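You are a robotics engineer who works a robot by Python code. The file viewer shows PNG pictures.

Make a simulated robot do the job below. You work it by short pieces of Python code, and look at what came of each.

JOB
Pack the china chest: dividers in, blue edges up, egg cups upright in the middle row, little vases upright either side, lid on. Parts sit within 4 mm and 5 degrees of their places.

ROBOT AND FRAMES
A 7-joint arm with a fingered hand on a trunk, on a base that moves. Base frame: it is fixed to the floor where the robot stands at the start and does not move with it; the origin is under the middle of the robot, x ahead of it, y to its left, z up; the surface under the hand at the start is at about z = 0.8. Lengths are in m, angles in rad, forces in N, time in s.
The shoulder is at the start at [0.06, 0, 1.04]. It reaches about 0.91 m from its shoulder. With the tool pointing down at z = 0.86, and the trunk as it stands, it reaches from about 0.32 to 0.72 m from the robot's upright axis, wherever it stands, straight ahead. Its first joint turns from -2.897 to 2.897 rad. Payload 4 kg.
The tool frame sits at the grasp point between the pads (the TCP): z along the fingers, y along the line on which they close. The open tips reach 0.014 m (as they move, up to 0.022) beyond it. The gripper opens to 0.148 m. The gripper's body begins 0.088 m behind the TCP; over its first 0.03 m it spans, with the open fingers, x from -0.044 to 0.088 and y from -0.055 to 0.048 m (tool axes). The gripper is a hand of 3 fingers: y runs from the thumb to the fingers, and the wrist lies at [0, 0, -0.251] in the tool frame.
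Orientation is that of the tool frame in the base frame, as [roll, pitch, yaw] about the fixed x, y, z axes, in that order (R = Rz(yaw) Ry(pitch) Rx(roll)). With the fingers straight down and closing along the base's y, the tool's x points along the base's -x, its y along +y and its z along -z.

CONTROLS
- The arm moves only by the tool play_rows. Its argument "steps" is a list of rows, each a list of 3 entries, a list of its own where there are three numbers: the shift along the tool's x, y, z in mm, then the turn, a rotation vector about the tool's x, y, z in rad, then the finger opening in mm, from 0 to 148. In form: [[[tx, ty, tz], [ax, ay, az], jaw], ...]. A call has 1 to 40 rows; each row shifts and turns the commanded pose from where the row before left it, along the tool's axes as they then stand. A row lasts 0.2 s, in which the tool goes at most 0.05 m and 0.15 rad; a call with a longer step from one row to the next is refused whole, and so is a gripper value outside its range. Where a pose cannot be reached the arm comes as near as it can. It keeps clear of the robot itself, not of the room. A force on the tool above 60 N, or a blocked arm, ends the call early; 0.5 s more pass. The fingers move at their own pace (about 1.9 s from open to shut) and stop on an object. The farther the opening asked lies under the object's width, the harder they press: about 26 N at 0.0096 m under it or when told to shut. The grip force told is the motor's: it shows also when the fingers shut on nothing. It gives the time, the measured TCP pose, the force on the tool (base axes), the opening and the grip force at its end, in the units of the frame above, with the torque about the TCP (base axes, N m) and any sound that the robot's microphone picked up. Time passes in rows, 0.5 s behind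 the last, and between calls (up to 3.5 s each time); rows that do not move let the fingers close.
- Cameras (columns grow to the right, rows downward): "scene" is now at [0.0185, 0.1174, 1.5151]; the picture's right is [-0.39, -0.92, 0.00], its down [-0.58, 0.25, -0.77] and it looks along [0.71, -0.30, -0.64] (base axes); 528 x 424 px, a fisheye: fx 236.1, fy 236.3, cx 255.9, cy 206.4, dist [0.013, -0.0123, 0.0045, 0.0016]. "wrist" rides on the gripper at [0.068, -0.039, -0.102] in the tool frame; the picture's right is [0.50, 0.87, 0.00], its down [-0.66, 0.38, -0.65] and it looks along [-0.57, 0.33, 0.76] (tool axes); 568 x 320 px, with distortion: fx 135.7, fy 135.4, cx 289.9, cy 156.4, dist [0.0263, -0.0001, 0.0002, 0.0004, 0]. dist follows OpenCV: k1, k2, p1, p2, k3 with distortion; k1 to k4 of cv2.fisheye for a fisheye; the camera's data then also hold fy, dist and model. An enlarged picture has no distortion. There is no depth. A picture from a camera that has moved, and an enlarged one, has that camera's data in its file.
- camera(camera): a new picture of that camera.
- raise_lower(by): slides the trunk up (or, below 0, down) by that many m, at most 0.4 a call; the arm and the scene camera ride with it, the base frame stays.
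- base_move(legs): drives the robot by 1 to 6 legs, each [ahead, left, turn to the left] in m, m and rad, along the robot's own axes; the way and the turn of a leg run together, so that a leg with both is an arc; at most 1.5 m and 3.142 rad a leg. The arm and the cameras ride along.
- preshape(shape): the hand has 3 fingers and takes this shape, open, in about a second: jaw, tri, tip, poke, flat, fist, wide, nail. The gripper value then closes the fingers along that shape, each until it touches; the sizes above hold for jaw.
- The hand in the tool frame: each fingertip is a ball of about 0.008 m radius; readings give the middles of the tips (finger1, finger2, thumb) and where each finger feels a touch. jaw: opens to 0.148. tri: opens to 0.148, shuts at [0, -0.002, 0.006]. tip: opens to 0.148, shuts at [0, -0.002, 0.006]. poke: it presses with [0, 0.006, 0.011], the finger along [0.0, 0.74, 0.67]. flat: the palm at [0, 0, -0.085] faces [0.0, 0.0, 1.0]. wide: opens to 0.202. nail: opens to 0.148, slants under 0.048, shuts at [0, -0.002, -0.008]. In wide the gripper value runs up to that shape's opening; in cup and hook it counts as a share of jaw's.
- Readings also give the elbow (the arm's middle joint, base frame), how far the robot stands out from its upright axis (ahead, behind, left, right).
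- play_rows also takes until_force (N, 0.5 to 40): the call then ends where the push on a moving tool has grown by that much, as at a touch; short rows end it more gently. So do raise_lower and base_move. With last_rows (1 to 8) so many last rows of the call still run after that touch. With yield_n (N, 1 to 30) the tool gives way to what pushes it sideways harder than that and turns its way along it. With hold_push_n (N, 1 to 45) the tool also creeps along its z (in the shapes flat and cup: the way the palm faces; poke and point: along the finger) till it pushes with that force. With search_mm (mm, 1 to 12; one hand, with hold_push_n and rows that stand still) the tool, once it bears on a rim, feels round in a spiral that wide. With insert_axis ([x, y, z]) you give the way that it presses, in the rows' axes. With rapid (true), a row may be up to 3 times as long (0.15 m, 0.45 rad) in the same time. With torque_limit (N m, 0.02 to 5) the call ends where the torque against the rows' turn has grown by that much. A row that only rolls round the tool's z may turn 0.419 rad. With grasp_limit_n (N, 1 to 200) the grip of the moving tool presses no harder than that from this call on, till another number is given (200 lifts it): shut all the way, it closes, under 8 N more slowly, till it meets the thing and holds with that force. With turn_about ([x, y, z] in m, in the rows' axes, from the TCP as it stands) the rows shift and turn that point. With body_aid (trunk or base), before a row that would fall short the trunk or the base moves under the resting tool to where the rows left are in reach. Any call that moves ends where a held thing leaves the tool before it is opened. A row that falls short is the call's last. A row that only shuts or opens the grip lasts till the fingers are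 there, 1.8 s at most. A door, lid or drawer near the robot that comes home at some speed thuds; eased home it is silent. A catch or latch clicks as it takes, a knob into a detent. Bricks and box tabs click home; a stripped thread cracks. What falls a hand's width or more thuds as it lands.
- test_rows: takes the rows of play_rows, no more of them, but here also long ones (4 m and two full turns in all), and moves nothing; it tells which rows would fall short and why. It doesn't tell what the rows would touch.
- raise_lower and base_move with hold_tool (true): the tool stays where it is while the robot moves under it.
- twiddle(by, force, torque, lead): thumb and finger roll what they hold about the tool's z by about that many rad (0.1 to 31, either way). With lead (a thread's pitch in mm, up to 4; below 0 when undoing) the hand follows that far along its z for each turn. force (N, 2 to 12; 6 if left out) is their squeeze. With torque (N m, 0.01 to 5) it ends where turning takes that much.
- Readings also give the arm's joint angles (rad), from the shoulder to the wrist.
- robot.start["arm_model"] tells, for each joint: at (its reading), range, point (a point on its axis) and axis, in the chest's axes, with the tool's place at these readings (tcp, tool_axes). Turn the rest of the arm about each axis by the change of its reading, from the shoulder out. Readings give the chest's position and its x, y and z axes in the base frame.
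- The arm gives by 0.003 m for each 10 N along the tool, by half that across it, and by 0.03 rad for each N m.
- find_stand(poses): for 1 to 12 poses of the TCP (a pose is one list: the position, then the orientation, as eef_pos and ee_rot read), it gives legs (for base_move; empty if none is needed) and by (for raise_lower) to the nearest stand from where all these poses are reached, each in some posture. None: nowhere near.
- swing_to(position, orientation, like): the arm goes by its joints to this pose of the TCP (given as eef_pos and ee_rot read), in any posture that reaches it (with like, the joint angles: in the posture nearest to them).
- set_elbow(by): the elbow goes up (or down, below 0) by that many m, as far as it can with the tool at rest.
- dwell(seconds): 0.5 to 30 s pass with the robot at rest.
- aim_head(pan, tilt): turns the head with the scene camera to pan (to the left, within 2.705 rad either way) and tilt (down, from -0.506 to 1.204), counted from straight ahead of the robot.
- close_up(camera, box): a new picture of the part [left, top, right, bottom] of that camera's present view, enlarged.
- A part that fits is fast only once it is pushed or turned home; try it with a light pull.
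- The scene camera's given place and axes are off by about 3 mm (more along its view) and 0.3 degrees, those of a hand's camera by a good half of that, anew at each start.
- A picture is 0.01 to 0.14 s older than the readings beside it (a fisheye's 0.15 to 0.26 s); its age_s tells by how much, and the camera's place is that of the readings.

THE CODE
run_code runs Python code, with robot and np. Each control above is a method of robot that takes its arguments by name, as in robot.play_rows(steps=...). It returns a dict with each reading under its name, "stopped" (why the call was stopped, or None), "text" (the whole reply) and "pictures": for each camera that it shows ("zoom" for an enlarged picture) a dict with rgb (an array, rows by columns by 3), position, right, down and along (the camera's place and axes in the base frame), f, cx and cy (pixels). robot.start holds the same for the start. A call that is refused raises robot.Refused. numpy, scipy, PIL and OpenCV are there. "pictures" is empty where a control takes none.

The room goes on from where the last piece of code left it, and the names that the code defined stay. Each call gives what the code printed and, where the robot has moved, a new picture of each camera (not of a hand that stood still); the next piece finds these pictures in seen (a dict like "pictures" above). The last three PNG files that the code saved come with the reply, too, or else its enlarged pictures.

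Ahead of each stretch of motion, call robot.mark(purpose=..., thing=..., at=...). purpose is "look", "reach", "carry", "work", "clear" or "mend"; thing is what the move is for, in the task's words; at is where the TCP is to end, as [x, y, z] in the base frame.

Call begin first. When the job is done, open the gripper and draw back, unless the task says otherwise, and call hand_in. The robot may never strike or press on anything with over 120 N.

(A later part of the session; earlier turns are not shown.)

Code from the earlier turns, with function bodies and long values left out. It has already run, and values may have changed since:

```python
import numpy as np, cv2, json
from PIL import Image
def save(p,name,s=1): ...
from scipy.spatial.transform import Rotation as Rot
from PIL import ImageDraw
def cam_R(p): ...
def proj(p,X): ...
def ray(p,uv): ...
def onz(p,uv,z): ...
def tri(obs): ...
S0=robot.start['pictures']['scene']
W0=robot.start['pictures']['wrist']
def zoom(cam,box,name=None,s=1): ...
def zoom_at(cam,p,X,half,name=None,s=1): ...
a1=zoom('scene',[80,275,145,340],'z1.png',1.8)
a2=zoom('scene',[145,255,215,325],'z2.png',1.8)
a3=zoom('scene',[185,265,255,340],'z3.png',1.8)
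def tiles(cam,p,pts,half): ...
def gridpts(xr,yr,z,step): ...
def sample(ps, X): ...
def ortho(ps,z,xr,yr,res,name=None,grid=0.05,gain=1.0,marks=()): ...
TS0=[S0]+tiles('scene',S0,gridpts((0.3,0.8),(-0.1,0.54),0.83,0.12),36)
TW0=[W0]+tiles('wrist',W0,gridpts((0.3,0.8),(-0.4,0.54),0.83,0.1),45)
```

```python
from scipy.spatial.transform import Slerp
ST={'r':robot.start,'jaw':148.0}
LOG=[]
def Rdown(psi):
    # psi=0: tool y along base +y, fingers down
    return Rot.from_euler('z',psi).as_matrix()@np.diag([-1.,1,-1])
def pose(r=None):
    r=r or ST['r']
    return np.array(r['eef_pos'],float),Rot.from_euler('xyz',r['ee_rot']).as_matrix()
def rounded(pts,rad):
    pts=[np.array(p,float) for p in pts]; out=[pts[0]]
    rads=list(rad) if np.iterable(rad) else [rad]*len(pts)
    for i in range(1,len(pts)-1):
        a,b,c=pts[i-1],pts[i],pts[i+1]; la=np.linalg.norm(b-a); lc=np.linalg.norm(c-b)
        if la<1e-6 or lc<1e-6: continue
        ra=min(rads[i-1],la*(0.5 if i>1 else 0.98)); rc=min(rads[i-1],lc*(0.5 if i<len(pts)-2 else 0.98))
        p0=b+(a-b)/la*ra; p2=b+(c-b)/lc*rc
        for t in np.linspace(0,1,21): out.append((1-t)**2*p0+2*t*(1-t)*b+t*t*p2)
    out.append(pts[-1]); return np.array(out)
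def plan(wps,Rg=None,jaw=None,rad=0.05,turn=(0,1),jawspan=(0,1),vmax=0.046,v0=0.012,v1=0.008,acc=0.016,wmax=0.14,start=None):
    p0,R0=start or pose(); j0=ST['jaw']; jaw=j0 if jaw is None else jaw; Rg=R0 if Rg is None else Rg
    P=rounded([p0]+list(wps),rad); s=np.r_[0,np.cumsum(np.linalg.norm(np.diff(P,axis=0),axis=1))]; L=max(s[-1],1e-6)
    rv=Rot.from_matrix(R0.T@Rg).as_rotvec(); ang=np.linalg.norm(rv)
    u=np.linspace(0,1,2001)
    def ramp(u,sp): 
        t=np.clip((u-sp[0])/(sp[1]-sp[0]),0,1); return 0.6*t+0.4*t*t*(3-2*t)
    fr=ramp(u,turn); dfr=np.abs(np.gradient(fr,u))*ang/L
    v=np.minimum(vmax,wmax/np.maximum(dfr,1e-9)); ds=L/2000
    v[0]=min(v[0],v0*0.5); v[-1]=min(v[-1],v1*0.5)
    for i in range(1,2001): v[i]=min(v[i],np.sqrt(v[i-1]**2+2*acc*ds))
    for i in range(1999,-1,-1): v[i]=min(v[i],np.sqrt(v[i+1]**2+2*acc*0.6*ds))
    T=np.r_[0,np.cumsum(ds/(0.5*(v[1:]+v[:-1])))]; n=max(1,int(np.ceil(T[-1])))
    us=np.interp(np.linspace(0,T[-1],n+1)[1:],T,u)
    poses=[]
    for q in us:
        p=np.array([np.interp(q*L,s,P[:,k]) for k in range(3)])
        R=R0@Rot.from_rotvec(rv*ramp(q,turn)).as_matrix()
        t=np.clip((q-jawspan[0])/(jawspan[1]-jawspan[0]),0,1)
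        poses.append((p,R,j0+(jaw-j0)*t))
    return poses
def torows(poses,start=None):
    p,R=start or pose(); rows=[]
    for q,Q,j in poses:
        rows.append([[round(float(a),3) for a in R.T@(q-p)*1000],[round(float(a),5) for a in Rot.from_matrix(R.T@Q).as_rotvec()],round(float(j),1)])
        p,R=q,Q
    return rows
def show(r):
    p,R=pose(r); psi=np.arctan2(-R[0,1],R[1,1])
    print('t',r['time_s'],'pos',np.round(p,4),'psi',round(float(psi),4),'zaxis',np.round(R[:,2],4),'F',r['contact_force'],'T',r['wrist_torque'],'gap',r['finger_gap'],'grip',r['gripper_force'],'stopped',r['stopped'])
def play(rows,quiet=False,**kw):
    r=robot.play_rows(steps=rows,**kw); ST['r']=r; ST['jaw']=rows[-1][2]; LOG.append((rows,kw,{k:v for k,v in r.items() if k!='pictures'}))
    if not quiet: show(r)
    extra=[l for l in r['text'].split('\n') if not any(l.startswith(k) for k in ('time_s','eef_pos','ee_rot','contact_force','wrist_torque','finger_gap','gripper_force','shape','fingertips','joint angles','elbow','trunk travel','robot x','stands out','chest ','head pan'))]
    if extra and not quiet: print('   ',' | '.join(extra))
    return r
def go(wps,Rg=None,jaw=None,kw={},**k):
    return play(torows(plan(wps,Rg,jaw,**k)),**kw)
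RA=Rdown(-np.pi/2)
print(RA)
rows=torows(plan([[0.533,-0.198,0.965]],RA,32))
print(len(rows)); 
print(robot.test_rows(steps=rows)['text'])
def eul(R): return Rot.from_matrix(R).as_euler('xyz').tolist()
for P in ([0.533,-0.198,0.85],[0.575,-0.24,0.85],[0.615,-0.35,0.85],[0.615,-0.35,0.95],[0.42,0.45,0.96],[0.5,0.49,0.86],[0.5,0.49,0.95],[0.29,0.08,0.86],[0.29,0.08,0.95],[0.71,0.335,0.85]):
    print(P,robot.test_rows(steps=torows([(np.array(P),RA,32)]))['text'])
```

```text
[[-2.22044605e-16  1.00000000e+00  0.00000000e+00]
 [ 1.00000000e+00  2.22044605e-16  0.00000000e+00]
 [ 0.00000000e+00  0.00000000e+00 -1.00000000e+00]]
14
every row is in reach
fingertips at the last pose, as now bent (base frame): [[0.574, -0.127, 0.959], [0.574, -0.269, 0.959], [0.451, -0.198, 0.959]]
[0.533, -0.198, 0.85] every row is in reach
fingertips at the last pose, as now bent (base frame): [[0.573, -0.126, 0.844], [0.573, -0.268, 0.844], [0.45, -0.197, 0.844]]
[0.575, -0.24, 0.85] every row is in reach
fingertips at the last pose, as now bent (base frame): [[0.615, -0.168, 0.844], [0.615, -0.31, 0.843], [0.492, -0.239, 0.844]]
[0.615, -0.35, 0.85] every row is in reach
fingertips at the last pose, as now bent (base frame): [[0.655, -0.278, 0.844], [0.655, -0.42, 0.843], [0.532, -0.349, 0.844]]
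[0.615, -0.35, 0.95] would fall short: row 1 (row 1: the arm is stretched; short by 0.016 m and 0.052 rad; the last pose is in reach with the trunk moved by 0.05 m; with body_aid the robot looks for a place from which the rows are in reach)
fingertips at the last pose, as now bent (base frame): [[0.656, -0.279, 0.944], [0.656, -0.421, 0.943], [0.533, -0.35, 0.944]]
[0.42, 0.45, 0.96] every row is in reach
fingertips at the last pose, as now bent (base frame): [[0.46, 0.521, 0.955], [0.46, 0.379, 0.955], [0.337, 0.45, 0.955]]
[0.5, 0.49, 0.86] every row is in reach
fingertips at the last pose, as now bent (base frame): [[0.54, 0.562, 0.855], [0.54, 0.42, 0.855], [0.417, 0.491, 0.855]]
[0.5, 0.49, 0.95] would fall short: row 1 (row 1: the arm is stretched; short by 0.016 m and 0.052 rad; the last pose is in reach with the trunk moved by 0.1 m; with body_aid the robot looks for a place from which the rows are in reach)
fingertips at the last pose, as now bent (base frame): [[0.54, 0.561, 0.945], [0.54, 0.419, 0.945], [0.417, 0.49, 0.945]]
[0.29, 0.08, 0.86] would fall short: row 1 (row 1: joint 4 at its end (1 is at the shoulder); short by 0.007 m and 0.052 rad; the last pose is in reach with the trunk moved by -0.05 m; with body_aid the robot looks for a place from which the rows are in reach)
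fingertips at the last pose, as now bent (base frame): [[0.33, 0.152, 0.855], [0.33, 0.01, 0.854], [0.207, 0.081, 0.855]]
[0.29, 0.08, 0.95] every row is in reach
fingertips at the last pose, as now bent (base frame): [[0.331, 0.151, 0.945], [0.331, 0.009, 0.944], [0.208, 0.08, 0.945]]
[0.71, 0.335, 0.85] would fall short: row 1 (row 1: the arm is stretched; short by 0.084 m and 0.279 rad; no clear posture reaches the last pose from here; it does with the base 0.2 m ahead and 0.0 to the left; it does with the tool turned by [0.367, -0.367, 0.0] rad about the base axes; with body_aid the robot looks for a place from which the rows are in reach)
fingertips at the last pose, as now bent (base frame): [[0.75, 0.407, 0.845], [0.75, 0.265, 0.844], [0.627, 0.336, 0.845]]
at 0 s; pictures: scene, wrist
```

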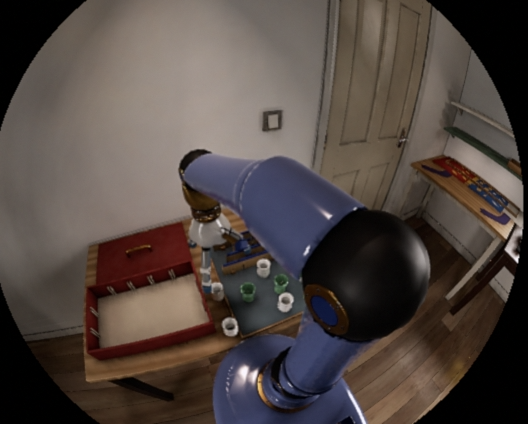

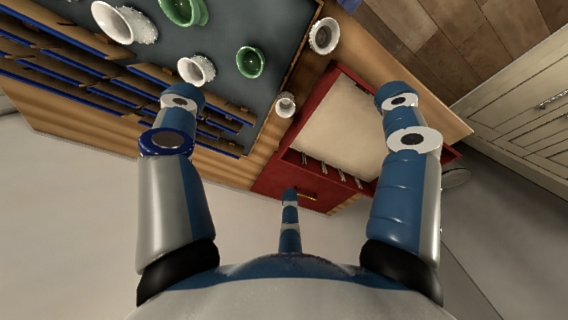

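```python
robot.mark(purpose='reach',thing='first long divider',at=[0.533,-0.198,0.853])
r=go([[0.533,-0.198,0.945]],RA,32)
print(r['text'])
W1=r['pictures']['wrist']; S1=r['pictures']['scene']
print({a:(b if a!='rgb' else b.shape) for a,b in W1.items()})
print({a:(b if a!='rgb' else b.shape) for a,b in S1.items()})
```

```text
t 3.3 pos [ 0.5318 -0.1986  0.9437] psi -1.5696 zaxis [-0.0036  0.003  -1.    ] F [0.1, 0.3, -0.7] T [0.0, -0.01, 0.0] gap 0.0336 grip 1.7 stopped None
    joints allow a turn about the tool's z of: [4.014, -3.316]
time_s: 3.3
eef_pos: [0.5318, -0.1986, 0.9437]
ee_rot: [-3.138, -0.003, 1.572]
contact_force: [0.1, 0.3, -0.7]
wrist_torque: [0.0, -0.01, 0.0]
finger_gap: 0.0336
gripper_force: 1.7
shape: jaw
fingertips: [[0.0209, 0.0115, 0.005], [-0.0211, 0.0119, 0.0057], [-0.0002, -0.0238, 0.006]]
joint angles: [0.194, 0.567, -0.298, 1.485, 0.176, 1.121, -0.525]
elbow: [0.264, -0.0506, 1.3054]
joints allow a turn about the tool's z of: [4.014, -3.316]
trunk travel left (down, up): [-0.475, 0.115]
robot x, y, heading: [0.0029, -0.0041, 0.003]
stands out: [0.585, 0.285, 0.309, 0.261]
chest position: [-0.0003, 0.0003, 1.0394]
chest axes: [[1.0, 0.0, -0.0001], [0.0, 1.0, 0.0], [0.0001, 0.0, 1.0]]
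head pan, tilt: [-0.405, 0.688]
Traceback (most recent call last):
  File "code8", line 4, in <module>
    W1=r['pictures']['wrist']; S1=r['pictures']['scene']
       ~~~~~~~~~~~~~^^^^^^^^^
KeyError: 'wrist'
at 3 s; pictures: scene, wrist
```

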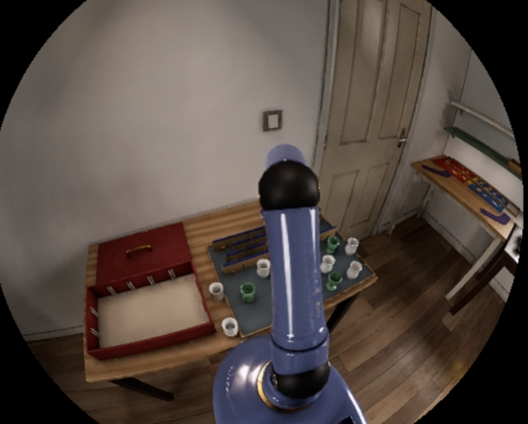

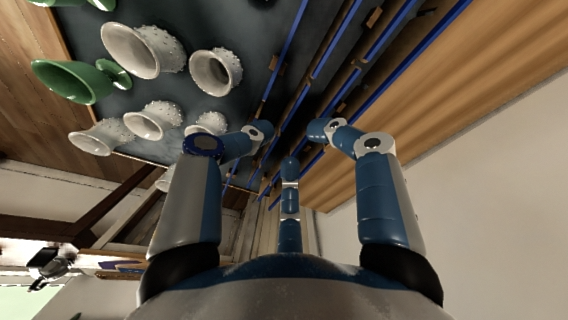

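```python
def cam(c): return robot.camera(camera=c)['pictures'][c]
W1=cam('wrist'); S1=cam('scene')
print({a:(b if a!='rgb' else b.shape) for a,b in W1.items()})
print({a:(b if a!='rgb' else b.shape) for a,b in S1.items()})
R1=ST['r']
TW1=[W1]+tiles('wrist',W1,gridpts((0.3,0.66),(-0.5,-0.08),0.85,0.05),45)
TS1=[S1]+tiles('scene',S1,gridpts((0.3,0.8),(-0.5,0.54),0.83,0.12),36)
print(len(TW1),len(TS1))
f1=zoom('wrist',[150,90,430,250],'z1.png',2)
ortho(TW1,0.867,(0.42,0.68),(-0.52,-0.06),0.0004,'z2.png',0.02,1.4)
ortho(TS1,0.867,(0.22,0.68),(-0.55,0.12),0.0006,'z3.png',0.02,1.4)
```

```text
{'position': array([ 0.4935, -0.1302,  1.0455]), 'right': array([ 0.8663,  0.4996, -0.0018]), 'down': array([ 0.3806, -0.6577,  0.6501]), 'along': array([ 0.3236, -0.5638, -0.7598]), 'f': 135.7, 'cx': 289.9, 'cy': 156.4, 'fy': 135.4, 'dist': array([ 0.0263, -0.0001,  0.0002,  0.0004,  0.    ]), 'model': 'radial', 'age_s': 0.037, 'rgb': (320, 568, 3)}
{'position': array([0.0186, 0.1173, 1.5151]), 'right': array([-0.3936, -0.9193,  0.    ]), 'down': array([-0.584 ,  0.25  , -0.7723]), 'along': array([ 0.7099, -0.304 , -0.6353]), 'f': 236.1, 'cx': 255.9, 'cy': 206.4, 'fy': 236.3, 'dist': array([ 0.013 , -0.0123,  0.0045,  0.0016]), 'model': 'fisheye', 'age_s': 0.198, 'rgb': (424, 528, 3)}
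64 51
at 3 s; pictures: z1.png, z2.png, z3.png
```

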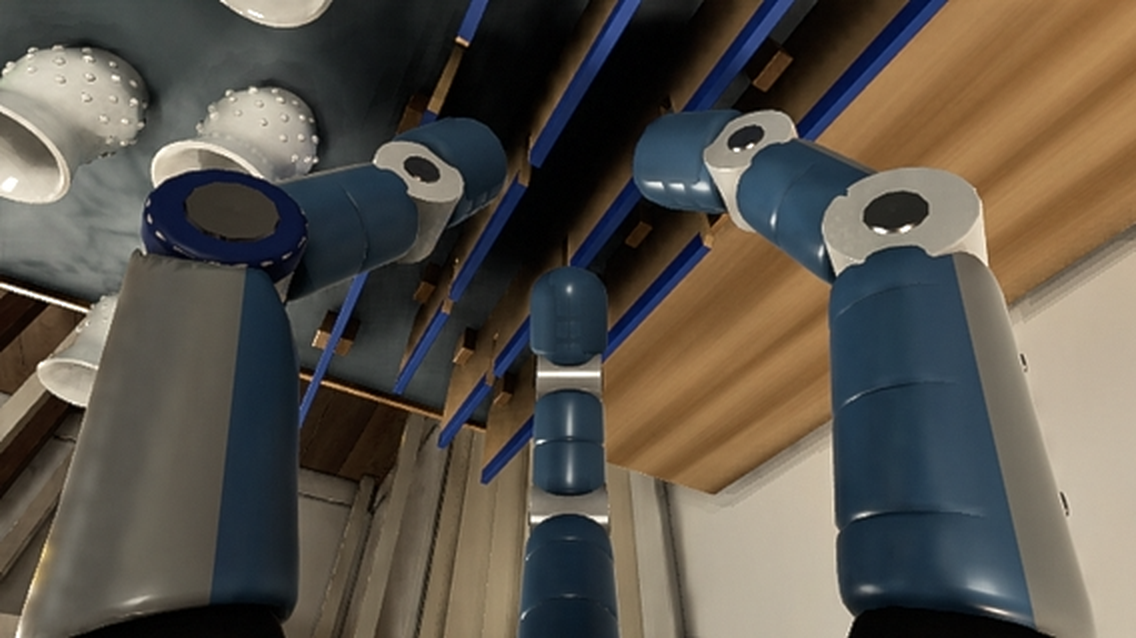

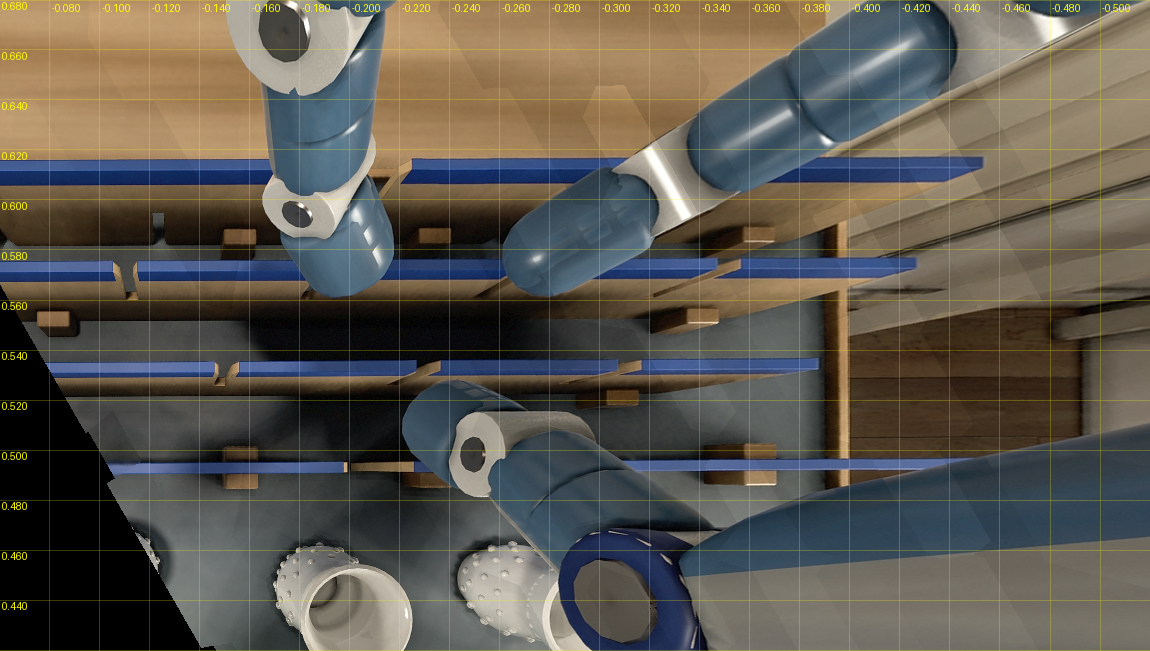

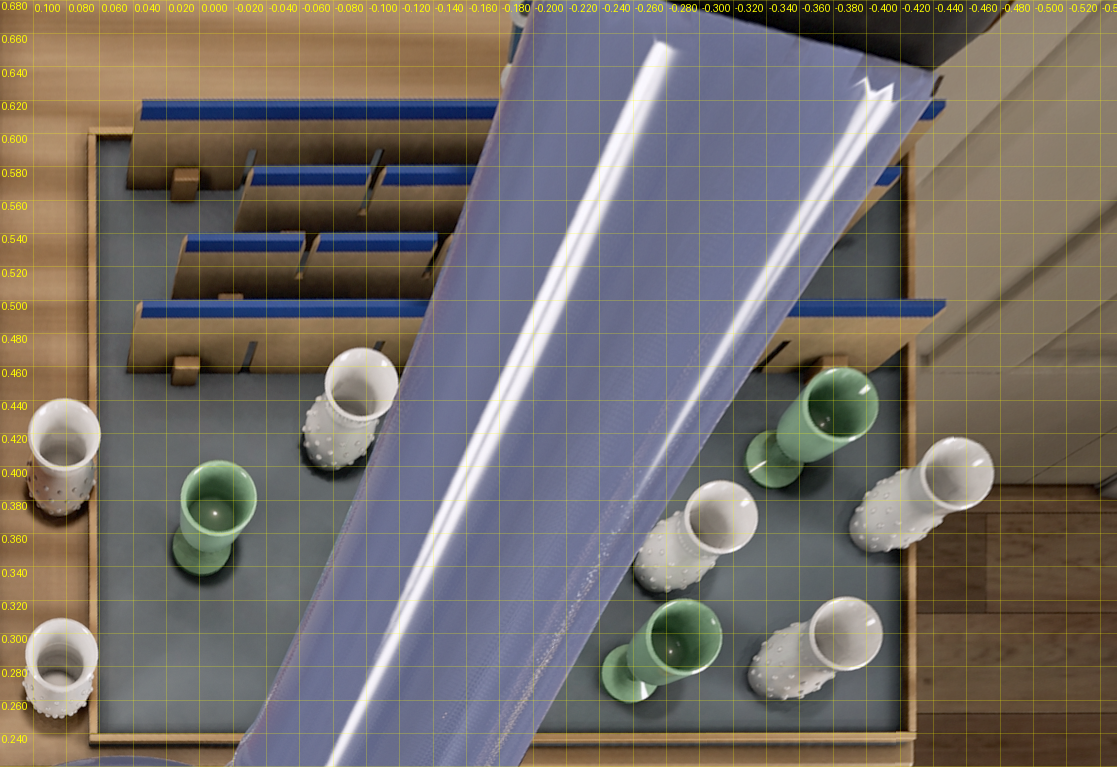

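```python
def planeview(ps,O,U,V,ur,vr,res,name=None,grid=0.01,gain=1.0):
    us=np.arange(ur[0],ur[1],res); vs=np.arange(vr[0],vr[1],res)
    X=np.asarray(O)[None,None,:]+us[None,:,None]*np.asarray(U)[None,None,:]+vs[:,None,None]*np.asarray(V)[None,None,:]
    out=sample(ps,X)
    im=Image.fromarray((255*(out/255.)**(1/gain)).astype(np.uint8)); d=ImageDraw.Draw(im,'RGBA')
    if grid:
        for u in np.arange(np.ceil(ur[0]/grid)*grid,ur[1],grid):
            c=(u-ur[0])/res; d.line([(c,0),(c,im.height)],fill=(255,255,0,70)); d.text((c+2,2),f'{u*1000:.0f}',fill=(255,255,0,255))
        for v in np.arange(np.ceil(vr[0]/grid)*grid,vr[1],grid):
            c=(v-vr[0])/res; d.line([(0,c),(im.width,c)],fill=(255,255,0,70)); d.text((2,c+1),f'{v*1000:.0f}',fill=(255,255,0,255))
    if name: im.save(name)
    return im
p,R=pose(R1)
planeview([W1,f1],p,R[:,1],R[:,2],(-0.1,0.02),(-0.1,0.04),0.0002,'z1.png')
planeview([W1,f1],p+0.009*R[:,0],R[:,1],R[:,2],(-0.1,0.02),(-0.1,0.04),0.0002,'z2.png')
p,R=pose(robot.start)
planeview(TW0,p+0.009*R[:,0],R[:,1],R[:,2],(-0.12,0.0),(-0.1,0.04),0.0002,'z3.png')
```

```text
at 3 s; pictures: z1.png, z2.png, z3.png
```

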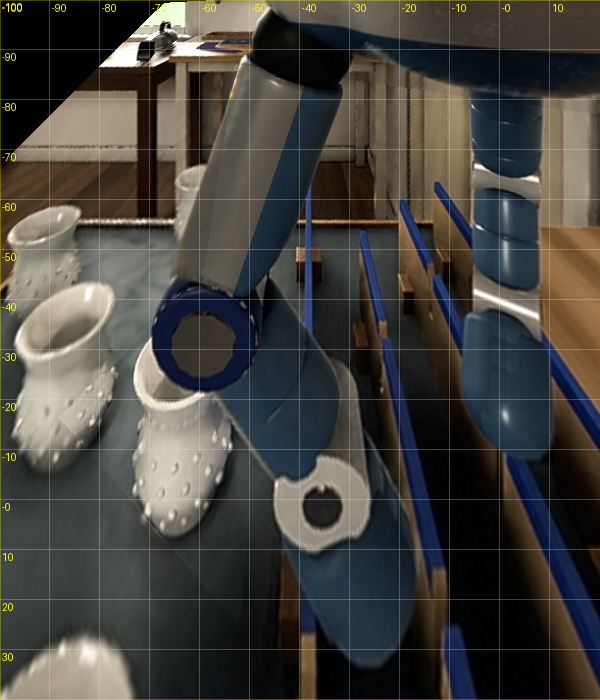

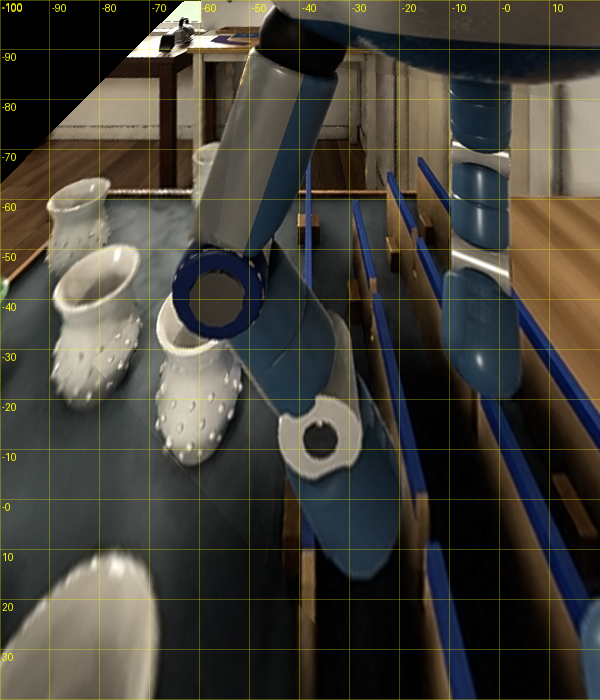

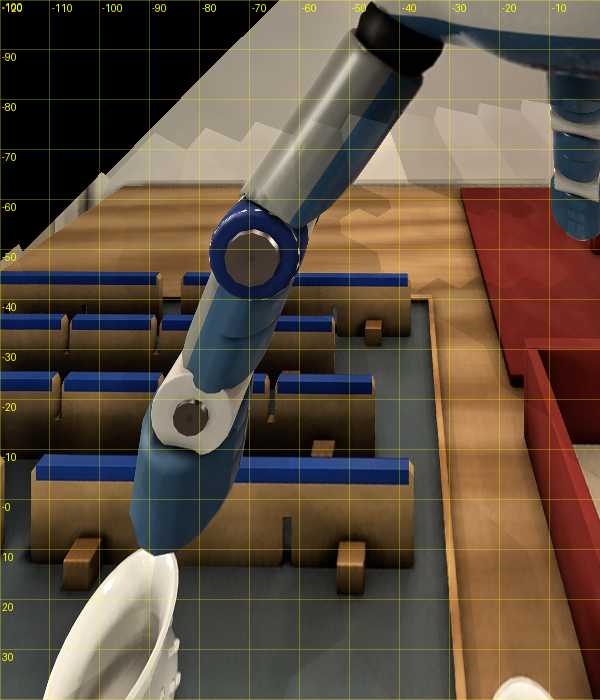

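```python
for W,r in ((W0,robot.start),(W1,R1)):
    p,R=pose(r); print(np.round(R.T@(W['position']-p),4), np.round(R.T@cam_R(W).T,4).tolist())
ortho(TW1,0.868,(0.48,0.625),(-0.26,-0.07),0.00015,'z1.png',0.01,1.4)
ortho(TW1,0.868,(0.48,0.625),(-0.47,-0.28),0.00015,'z2.png',0.01,1.4)
ortho(TW0,0.868,(0.48,0.625),(-0.37,-0.18),0.00015,'z3.png',0.01,1.4)
```

```text
[ 0.0682 -0.0393 -0.1021] [[0.5012, -0.6544, -0.5662], [0.8653, 0.378, 0.3292], [-0.0014, -0.6549, 0.7557]]
[ 0.0688 -0.0386 -0.1015] [[0.4985, -0.6562, -0.5665], [0.8669, 0.3775, 0.3256], [0.0002, -0.6534, 0.757]]
at 3 s; pictures: z1.png, z2.png, z3.png
```

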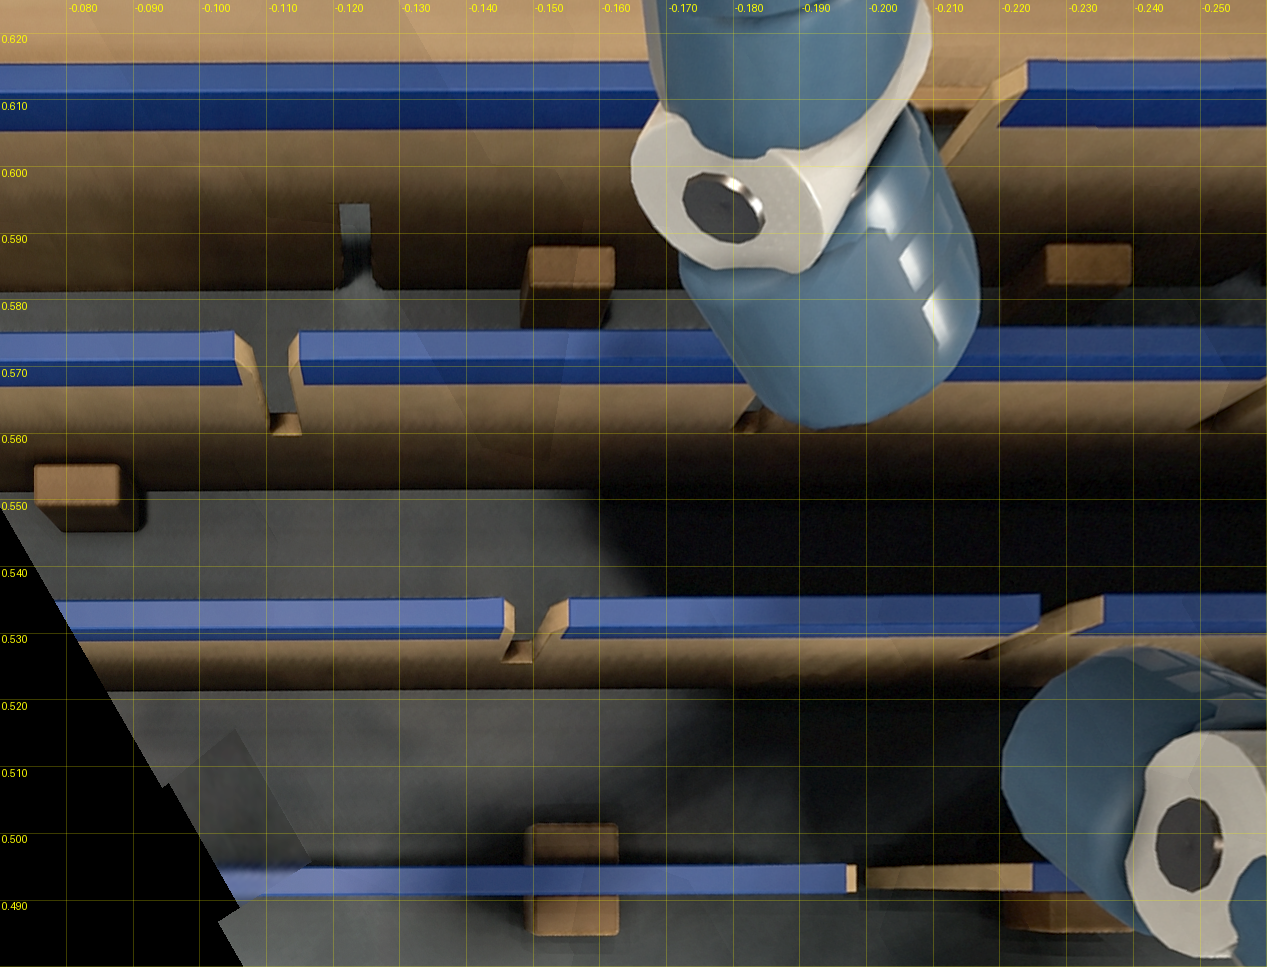

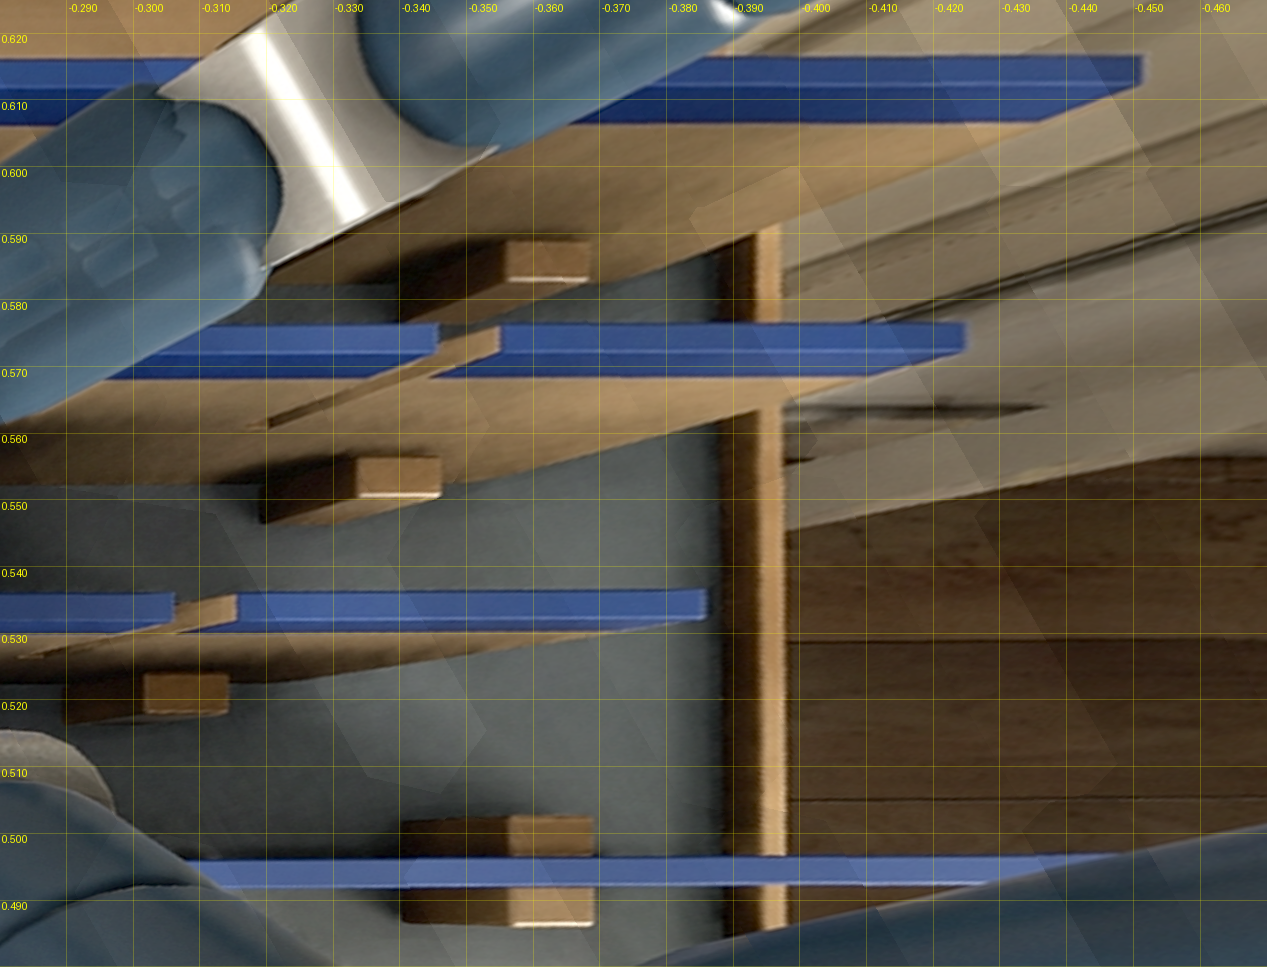

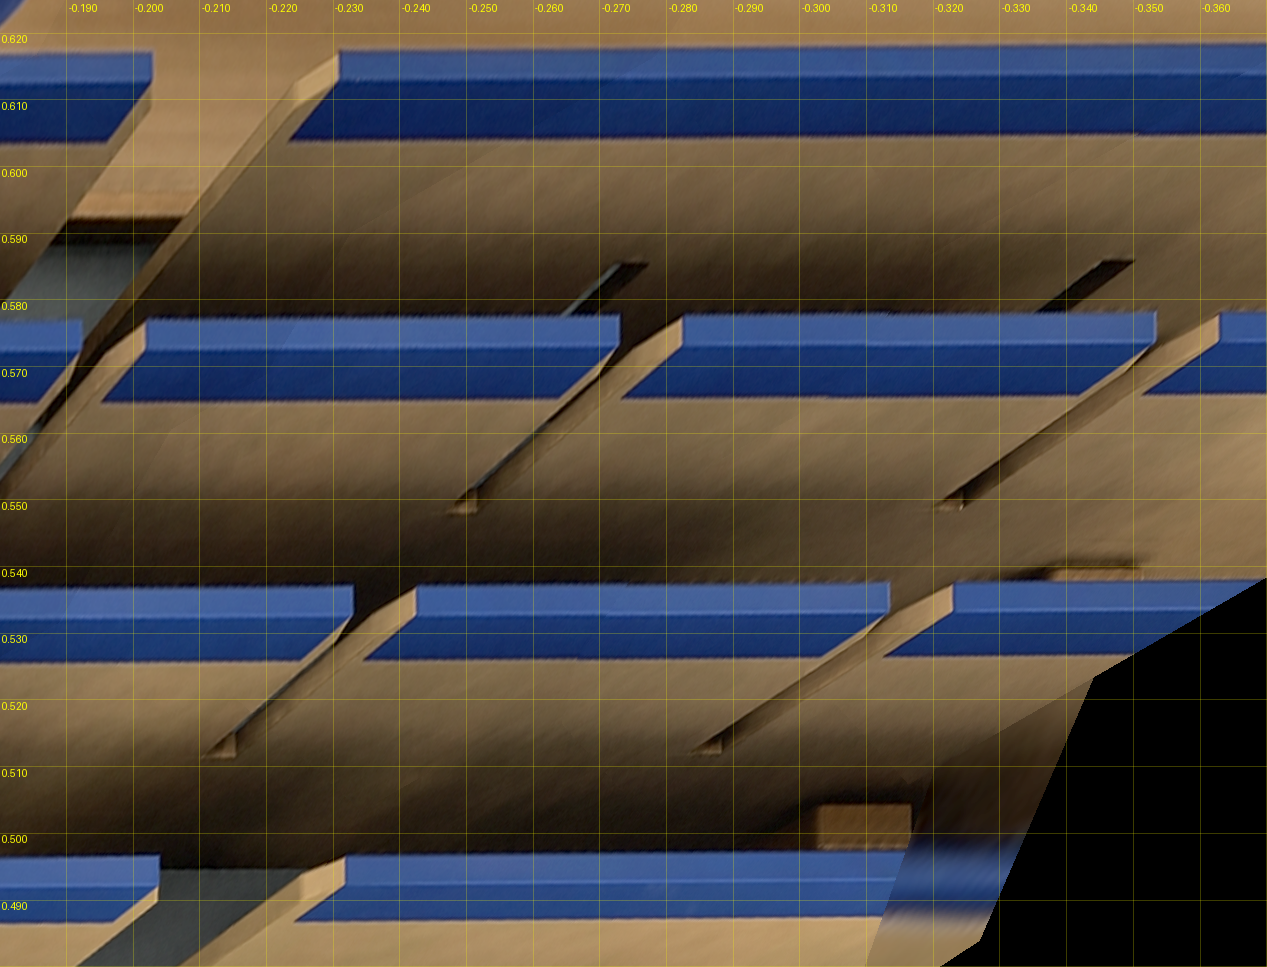

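```python
from scipy.optimize import least_squares
from scipy.ndimage import gaussian_filter1d
def strip(ps,C,T,N,halfT,halfN,res=0.0001):
    ts=np.linspace(-halfT,halfT,9); ns=np.arange(-halfN,halfN+1e-9,res)
    X=np.asarray(C)[None,None,:]+ts[:,None,None]*np.asarray(T)[None,None,:]+ns[None,:,None]*np.asarray(N)[None,None,:]
    # one tile for the whole strip
    best=None;bs=-1e9
    for p in ps:
        uv=np.nan_to_num(proj(p,X[[0,0,-1,-1],[0,-1,0,-1]]),nan=-1e4); H,W=p['rgb'].shape[:2]
        m=min(uv[:,0].min(),W-1-uv[:,0].max(),uv[:,1].min(),H-1-uv[:,1].max())
        if m>=1 and p['f']+m>bs: bs=p['f']+m; best=p
    if best is None: return None,None
    uv=proj(best,X).astype(np.float32)
    o=cv2.remap(best['rgb'].astype(np.float32),uv[...,0],uv[...,1],cv2.INTER_CUBIC)
    return ns,o.mean(0)
def edge(ps,C,T,N,halfT,halfN,fn,sign,sig=3):
    ns,o=strip(ps,C,T,N,halfT,halfN)
    if ns is None: return None,0
    g=gaussian_filter1d(fn(o),sig,order=1,mode='nearest')*sign; i=int(np.argmax(g))
    lo=i;hi=i
    while lo>0 and g[lo-1]>0.5*g[i]: lo-=1
    while hi<len(g)-1 and g[hi+1]>0.5*g[i]: hi+=1
    w=g[lo:hi+1]-0.5*g[i]
    if g[i]<=0 or lo==0 or hi==len(g)-1: return None,0
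    return float((ns[lo:hi+1]*w).sum()/w.sum()),float(g[lo:hi+1].sum())
blue=lambda o:o[:,2]-o[:,0]
EX=np.array([1.,0,0]);EY=np.array([0,1.,0]);EZ=np.array([0,0,1.])
# nominal corners (far top edge) in W1 terms: name:(x,y,side) side=+1: blue lies toward +y
CN={}
for row,x,yc in ((2,0.5355,-0.1905),(3,0.576,-0.2300)):
    for k in range(4):
        ys=yc+0.12-0.08*k
        CN[f'r{row}s{k}L']=(x,ys+0.0048,1); CN[f'r{row}s{k}R']=(x,ys-0.0048,-1)
    CN[f'r{row}eL']=(x,yc+0.195,-1); CN[f'r{row}eR']=(x,yc-0.195,1)
for row,x in ((1,0.4955),(4,0.616)):
    CN[f'r{row}aL']=(x,0.031,-1); CN[f'r{row}aR']=(x,-0.1968,1); CN[f'r{row}bL']=(x,-0.2245,-1); CN[f'r{row}bR']=(x,-0.4515,1)
def corners(ps,dx,dy,name,z=0.868):
    out={}
    for k,(x,y,s) in CN.items():
        x+=dx;y+=dy
        e,q=edge(ps,[x,y+s*0.008,z],EY,EX,0.002,0.004,blue,-1)
        if e is None or q<25: continue
        x+=e
        e2,q2=edge(ps,[x-0.002,y,z],EX,EY,0.0008,0.004,blue,s)
        if e2 is None or q2<25: continue
        out[k]=np.array([x,y+e2,z])
    return out
cW1=corners(TW1,0,0,'W1'); cW0=corners(TW0,0.0012,-0.007,'W0'); cS1=corners(TS1,0.004,0.005,'S1')
for k in CN:
    print(k,*[(np.round(c[k][:2]*1000,1) if k in c else '   -   ') for c in (cW1,cW0,cS1)])
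ortho(TW1,0.868,(0.47,0.64),(-0.47,0.05),0.0004,'z1.png',0,1.4,marks=[v[:2] for v in cW1.values()])
ortho(TW0,0.868,(0.47,0.64),(-0.47,0.05),0.0004,'z2.png',0,1.4,marks=[v[:2] for v in cW0.values()])
ortho(TS1,0.868,(0.47,0.64),(-0.47,0.05),0.0004,'z3.png',0,1.4,marks=[v[:2] for v in cS1.values()])
```

```text
r2s0L    -    [535.6 -71.6] [539.5 -61.8]
r2s0R    -    [535.9 -81.3] [539.8 -71.6]
r2s1L [ 535.3 -145.6]    -    [ 540.  -141.8]
r2s1R [ 535.5 -155.2] [ 536.6 -161.8]    -   
r2s2L [ 535.8 -226. ] [ 537.  -232.9]    -   
r2s2R [ 536.  -235.5] [ 537.2 -242.4]    -   
r2s3L [ 536.1 -306.1] [ 537.5 -313.4]    -   
r2s3R [ 536.2 -315.4] [ 537.8 -322.8]    -   
r2eL    -    [535.1  -1.1] [539.5   7.9]
r2eR [ 536.5 -385.7]    -       -   
r3s0L [ 575.4 -105.1]    -    [ 580.2 -101.6]
r3s0R [ 575.5 -114.8]    -    [ 580.2 -111.2]
r3s1L    -    [ 576.8 -192.3]    -   
r3s1R    -    [ 577.1 -201.8]    -   
r3s2L    -    [ 577.5 -272.8]    -   
r3s2R    -    [ 577.7 -282.3]    -   
r3s3L [ 576.4 -345.7] [ 578.  -353.3]    -   
r3s3R [ 576.5 -354.9] [ 578.3 -362.8]    -   
r3eL    -    [575.8 -41. ] [579.9 -31.7]
r3eR [ 576.6 -425. ]    -    [ 579.6 -419.9]
r1aL    -    [494.8  25.9] [499.6  34.8]
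r1aR [ 495.4 -196.9] [ 496.6 -203.8]    -   
r1bL    -    [ 496.8 -231.7]    -   
r1bR    -       -    [ 500.  -446.5]
r4aL    -    [615.4  26.7] [619.6  35.1]
r4aR    -    [ 617.2 -202.9]    -   
r4bL [ 616. -224.] [ 617.5 -230.7]    -   
r4bR [ 616.8 -451.4]    -    [ 618.8 -446.2]
at 3 s; pictures: z1.png, z2.png, z3.png
```

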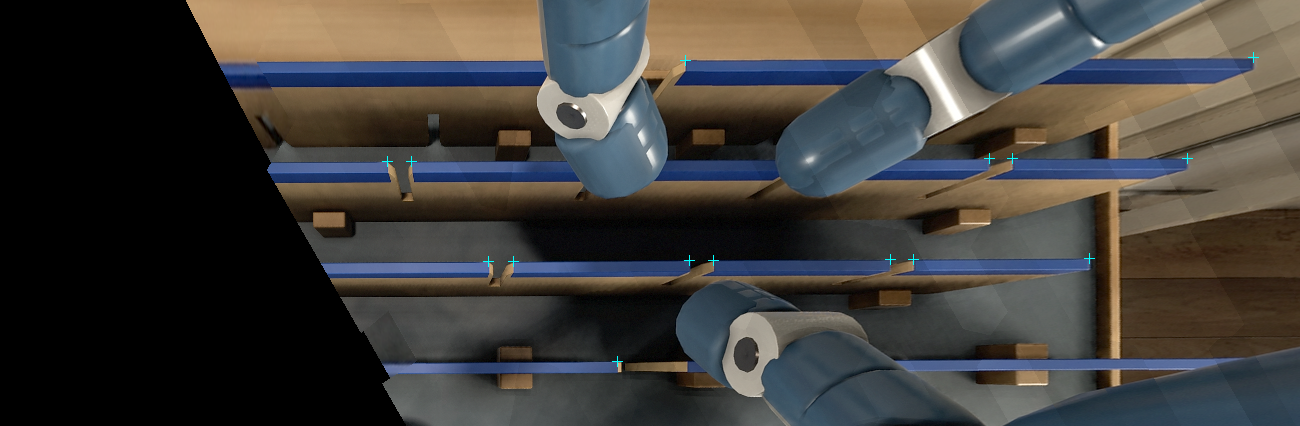

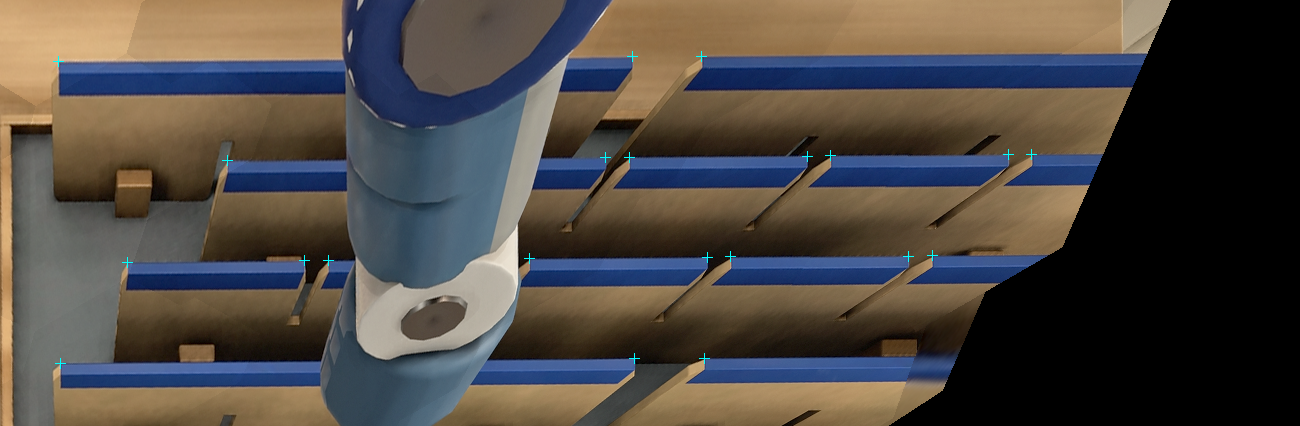

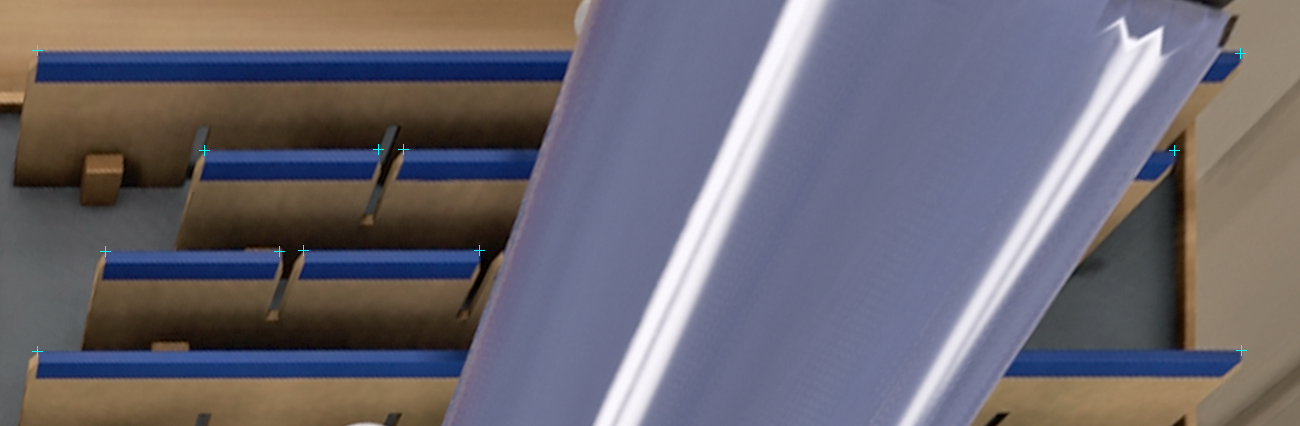

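```python
VIEWS={'W0':('w',TW0),'W1':('w',TW1),'S0':('s',TS0),'S1':('s',TS1)}
PAR={}; PRI={}
def addp(k,v,sig=None):
    if k not in PAR:
        PAR[k]=float(v)
        if sig: PRI[k]=(float(v),sig)
for c,st,sr in (('w',0.002,0.0035),('s',0.004,0.0055)):
    for a in 'xyz': addp(c+'t'+a,0,st); addp(c+'r'+a,0,sr)
def viewpars(v):
    for a in 'xyz': addp(v+'_t'+a,0,0.00015); addp(v+'_r'+a,0,0.0003)
def corr(p,kind,P=None,v=None):
    P=P or PAR; Rc=cam_R(p).T
    t=np.array([P[kind+'t'+a]+(P.get(v+'_t'+a,0) if v else 0) for a in 'xyz']); w=np.array([P[kind+'r'+a]+(P.get(v+'_r'+a,0) if v else 0) for a in 'xyz'])
    return np.asarray(p['position'])+Rc@t, Rc@Rot.from_rotvec(w).as_matrix()
def fixed(ps,kind,v=None):
    out=[]
    for p in ps:
        o,Rc=corr(p,kind,None,v); q=dict(p); q['position']=o; q['right'],q['down'],q['along']=Rc.T; out.append(q)
    return out
def FV(v): return fixed(VIEWS[v][1],VIEWS[v][0],v)
def dcam(p,X): d=cam_R(p)@(np.asarray(X)-p['position']); return d/np.linalg.norm(d)
OBS={}  # key -> (view, dcam, fn, type, sigma)
def solve(keys=None,verbose=True):
    names=list(PAR); x0=np.array([PAR[k] for k in names]); obs=list(OBS.items())
    vs=sorted({o[0] for _,o in obs})
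    def res(x,detail=False):
        P=dict(zip(names,x)); C={v:corr(VIEWS[v][1][0],VIEWS[v][0],P,v) for v in vs}; out=[]; det=[]; cache={}
        for key,(v,d,fn,typ,sg) in obs:
            o,Rc=C[v]
            if fn not in cache: cache[fn]=fn(P)
            m=cache[fn]; dw=Rc@d
            if typ=='p':
                q=Rc.T@(m-o); e=q-d*(q@d); e1=np.array([d[2],0,-d[0]]); e1/=np.sqrt(e1@e1)
                e2=np.array([d[1]*e1[2]-d[2]*e1[1],d[2]*e1[0]-d[0]*e1[2],d[0]*e1[1]-d[1]*e1[0]])
                rr=[e@e1,e@e2]
            else:
                A,T=m; n=np.array([dw[1]*T[2]-dw[2]*T[1],dw[2]*T[0]-dw[0]*T[2],dw[0]*T[1]-dw[1]*T[0]]); rr=[(A-o)@n/np.sqrt(n@n)]
            out+= [a/sg for a in rr]; det.append((key,rr))
        if detail: return det
        out=np.array(out); out=np.sign(out)*np.sqrt(2*4*(np.sqrt(1+out**2/4)-1)+1e-18)
        return np.r_[out,[(P[k]-m)/s for k,(m,s) in PRI.items()]]
    s=least_squares(res,x0,x_scale=1e-3,diff_step=None,method='lm')
    for k,v in zip(names,s.x): PAR[k]=float(v)
    cov=np.linalg.pinv(s.jac.T@s.jac); SD=dict(zip(names,np.sqrt(np.diag(cov))))
    det=res(s.x,True)
    if verbose:
        print('cost',round(2*s.cost,1),'n',len(s.fun)-len(PRI))
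        print('  '.join(f'{k}={PAR[k]*1000:.1f}±{SD[k]*1000:.1f}' for k in names if '_t' not in k and '_r' not in k and (keys is None or any(k.startswith(q) for q in keys))))
        bad=[(k,np.round(np.array(r)*1000,1).tolist()) for k,r in det if np.max(np.abs(r))>0.0007]
        print('bad',bad)
    return det
for v in VIEWS: viewpars(v)
# divider model
addp('Dz',0.868); addp('Dpitch',0.08); addp('Dslot',0.0048); addp('DhalfL',0.195); addp('DhalfS',0.114); addp('Dyaw',0.0)
DV={'r2':(0.5355,-0.1905),'r3':(0.576,-0.23),'r1a':(0.4955,-0.083),'r1b':(0.4955,-0.338),'r4a':(0.616,-0.083),'r4b':(0.616,-0.338)}
for k,(x,y) in DV.items(): addp(k+'x',x); addp(k+'y',y); addp(k+'a',0,0.001)
def divpt(k):
    if k[1] in '23':
        d=k[:2]
        if k[2]=='e': off=lambda P:P['DhalfL']*(1 if k[3]=='L' else -1)
        else: off=lambda P:P['Dpitch']*(1.5-int(k[3]))+P['Dslot']*(1 if k[4]=='L' else -1)
    else:
        d=k[:3]; off=lambda P:P['DhalfS']*(1 if k[3]=='L' else -1)
    def f(P):
        s=off(P); a=P['Dyaw']+P[d+'a']; return np.array([P[d+'x']-s*np.sin(a),P[d+'y']+s*np.cos(a),P['Dz']])
    return f
DF={k:divpt(k) for k in CN}
for v,c,sg in (('W1',cW1,0.0002),('W0',cW0,0.0002),('S1',cS1,0.0003)):
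    for k,X in c.items(): OBS[(v,k)]=(v,dcam(VIEWS[v][1][0],X),DF[k],'p',sg)
_=solve()
ortho(FV('S1'),0.882,(0.26,0.6),(0.08,0.58),0.0004,'z1.png',0.02,1.3)
ortho(FV('W0'),0.882,(0.26,0.6),(0.08,0.58),0.0004,'z2.png',0.02,1.3)
```

```text
cost 27.7 n 96
wtx=1.7±0.7  wrx=-3.6±0.9  wty=2.1±1.3  wry=0.1±2.0  wtz=2.9±1.5  wrz=1.4±2.2  stx=4.4±2.1  srx=1.1±2.6  sty=-0.6±2.5  sry=1.4±2.6  stz=-4.4±2.2  srz=-4.2±2.2  Dz=867.5±2.1  Dpitch=80.3±0.3  Dslot=4.7±0.1  DhalfL=195.9±0.7  DhalfS=114.6±0.4  Dyaw=4.8±2.9  r2x=539.2±0.8  r2y=-193.3±0.7  r2a=0.2±0.7  r3x=579.6±0.9  r3y=-233.2±0.8  r3a=-0.4±0.7  r1ax=498.4±0.6  r1ay=-85.0±0.6  r1aa=0.3±0.8  r1bx=499.7±0.9  r1by=-342.0±0.9  r1ba=0.3±0.9  r4ax=619.1±1.0  r4ay=-84.4±0.9  r4aa=-0.0±0.9  r4bx=620.3±1.2  r4by=-341.5±1.1  r4ba=-0.4±0.8
bad []
at 3 s; pictures: z1.png, z2.png
```

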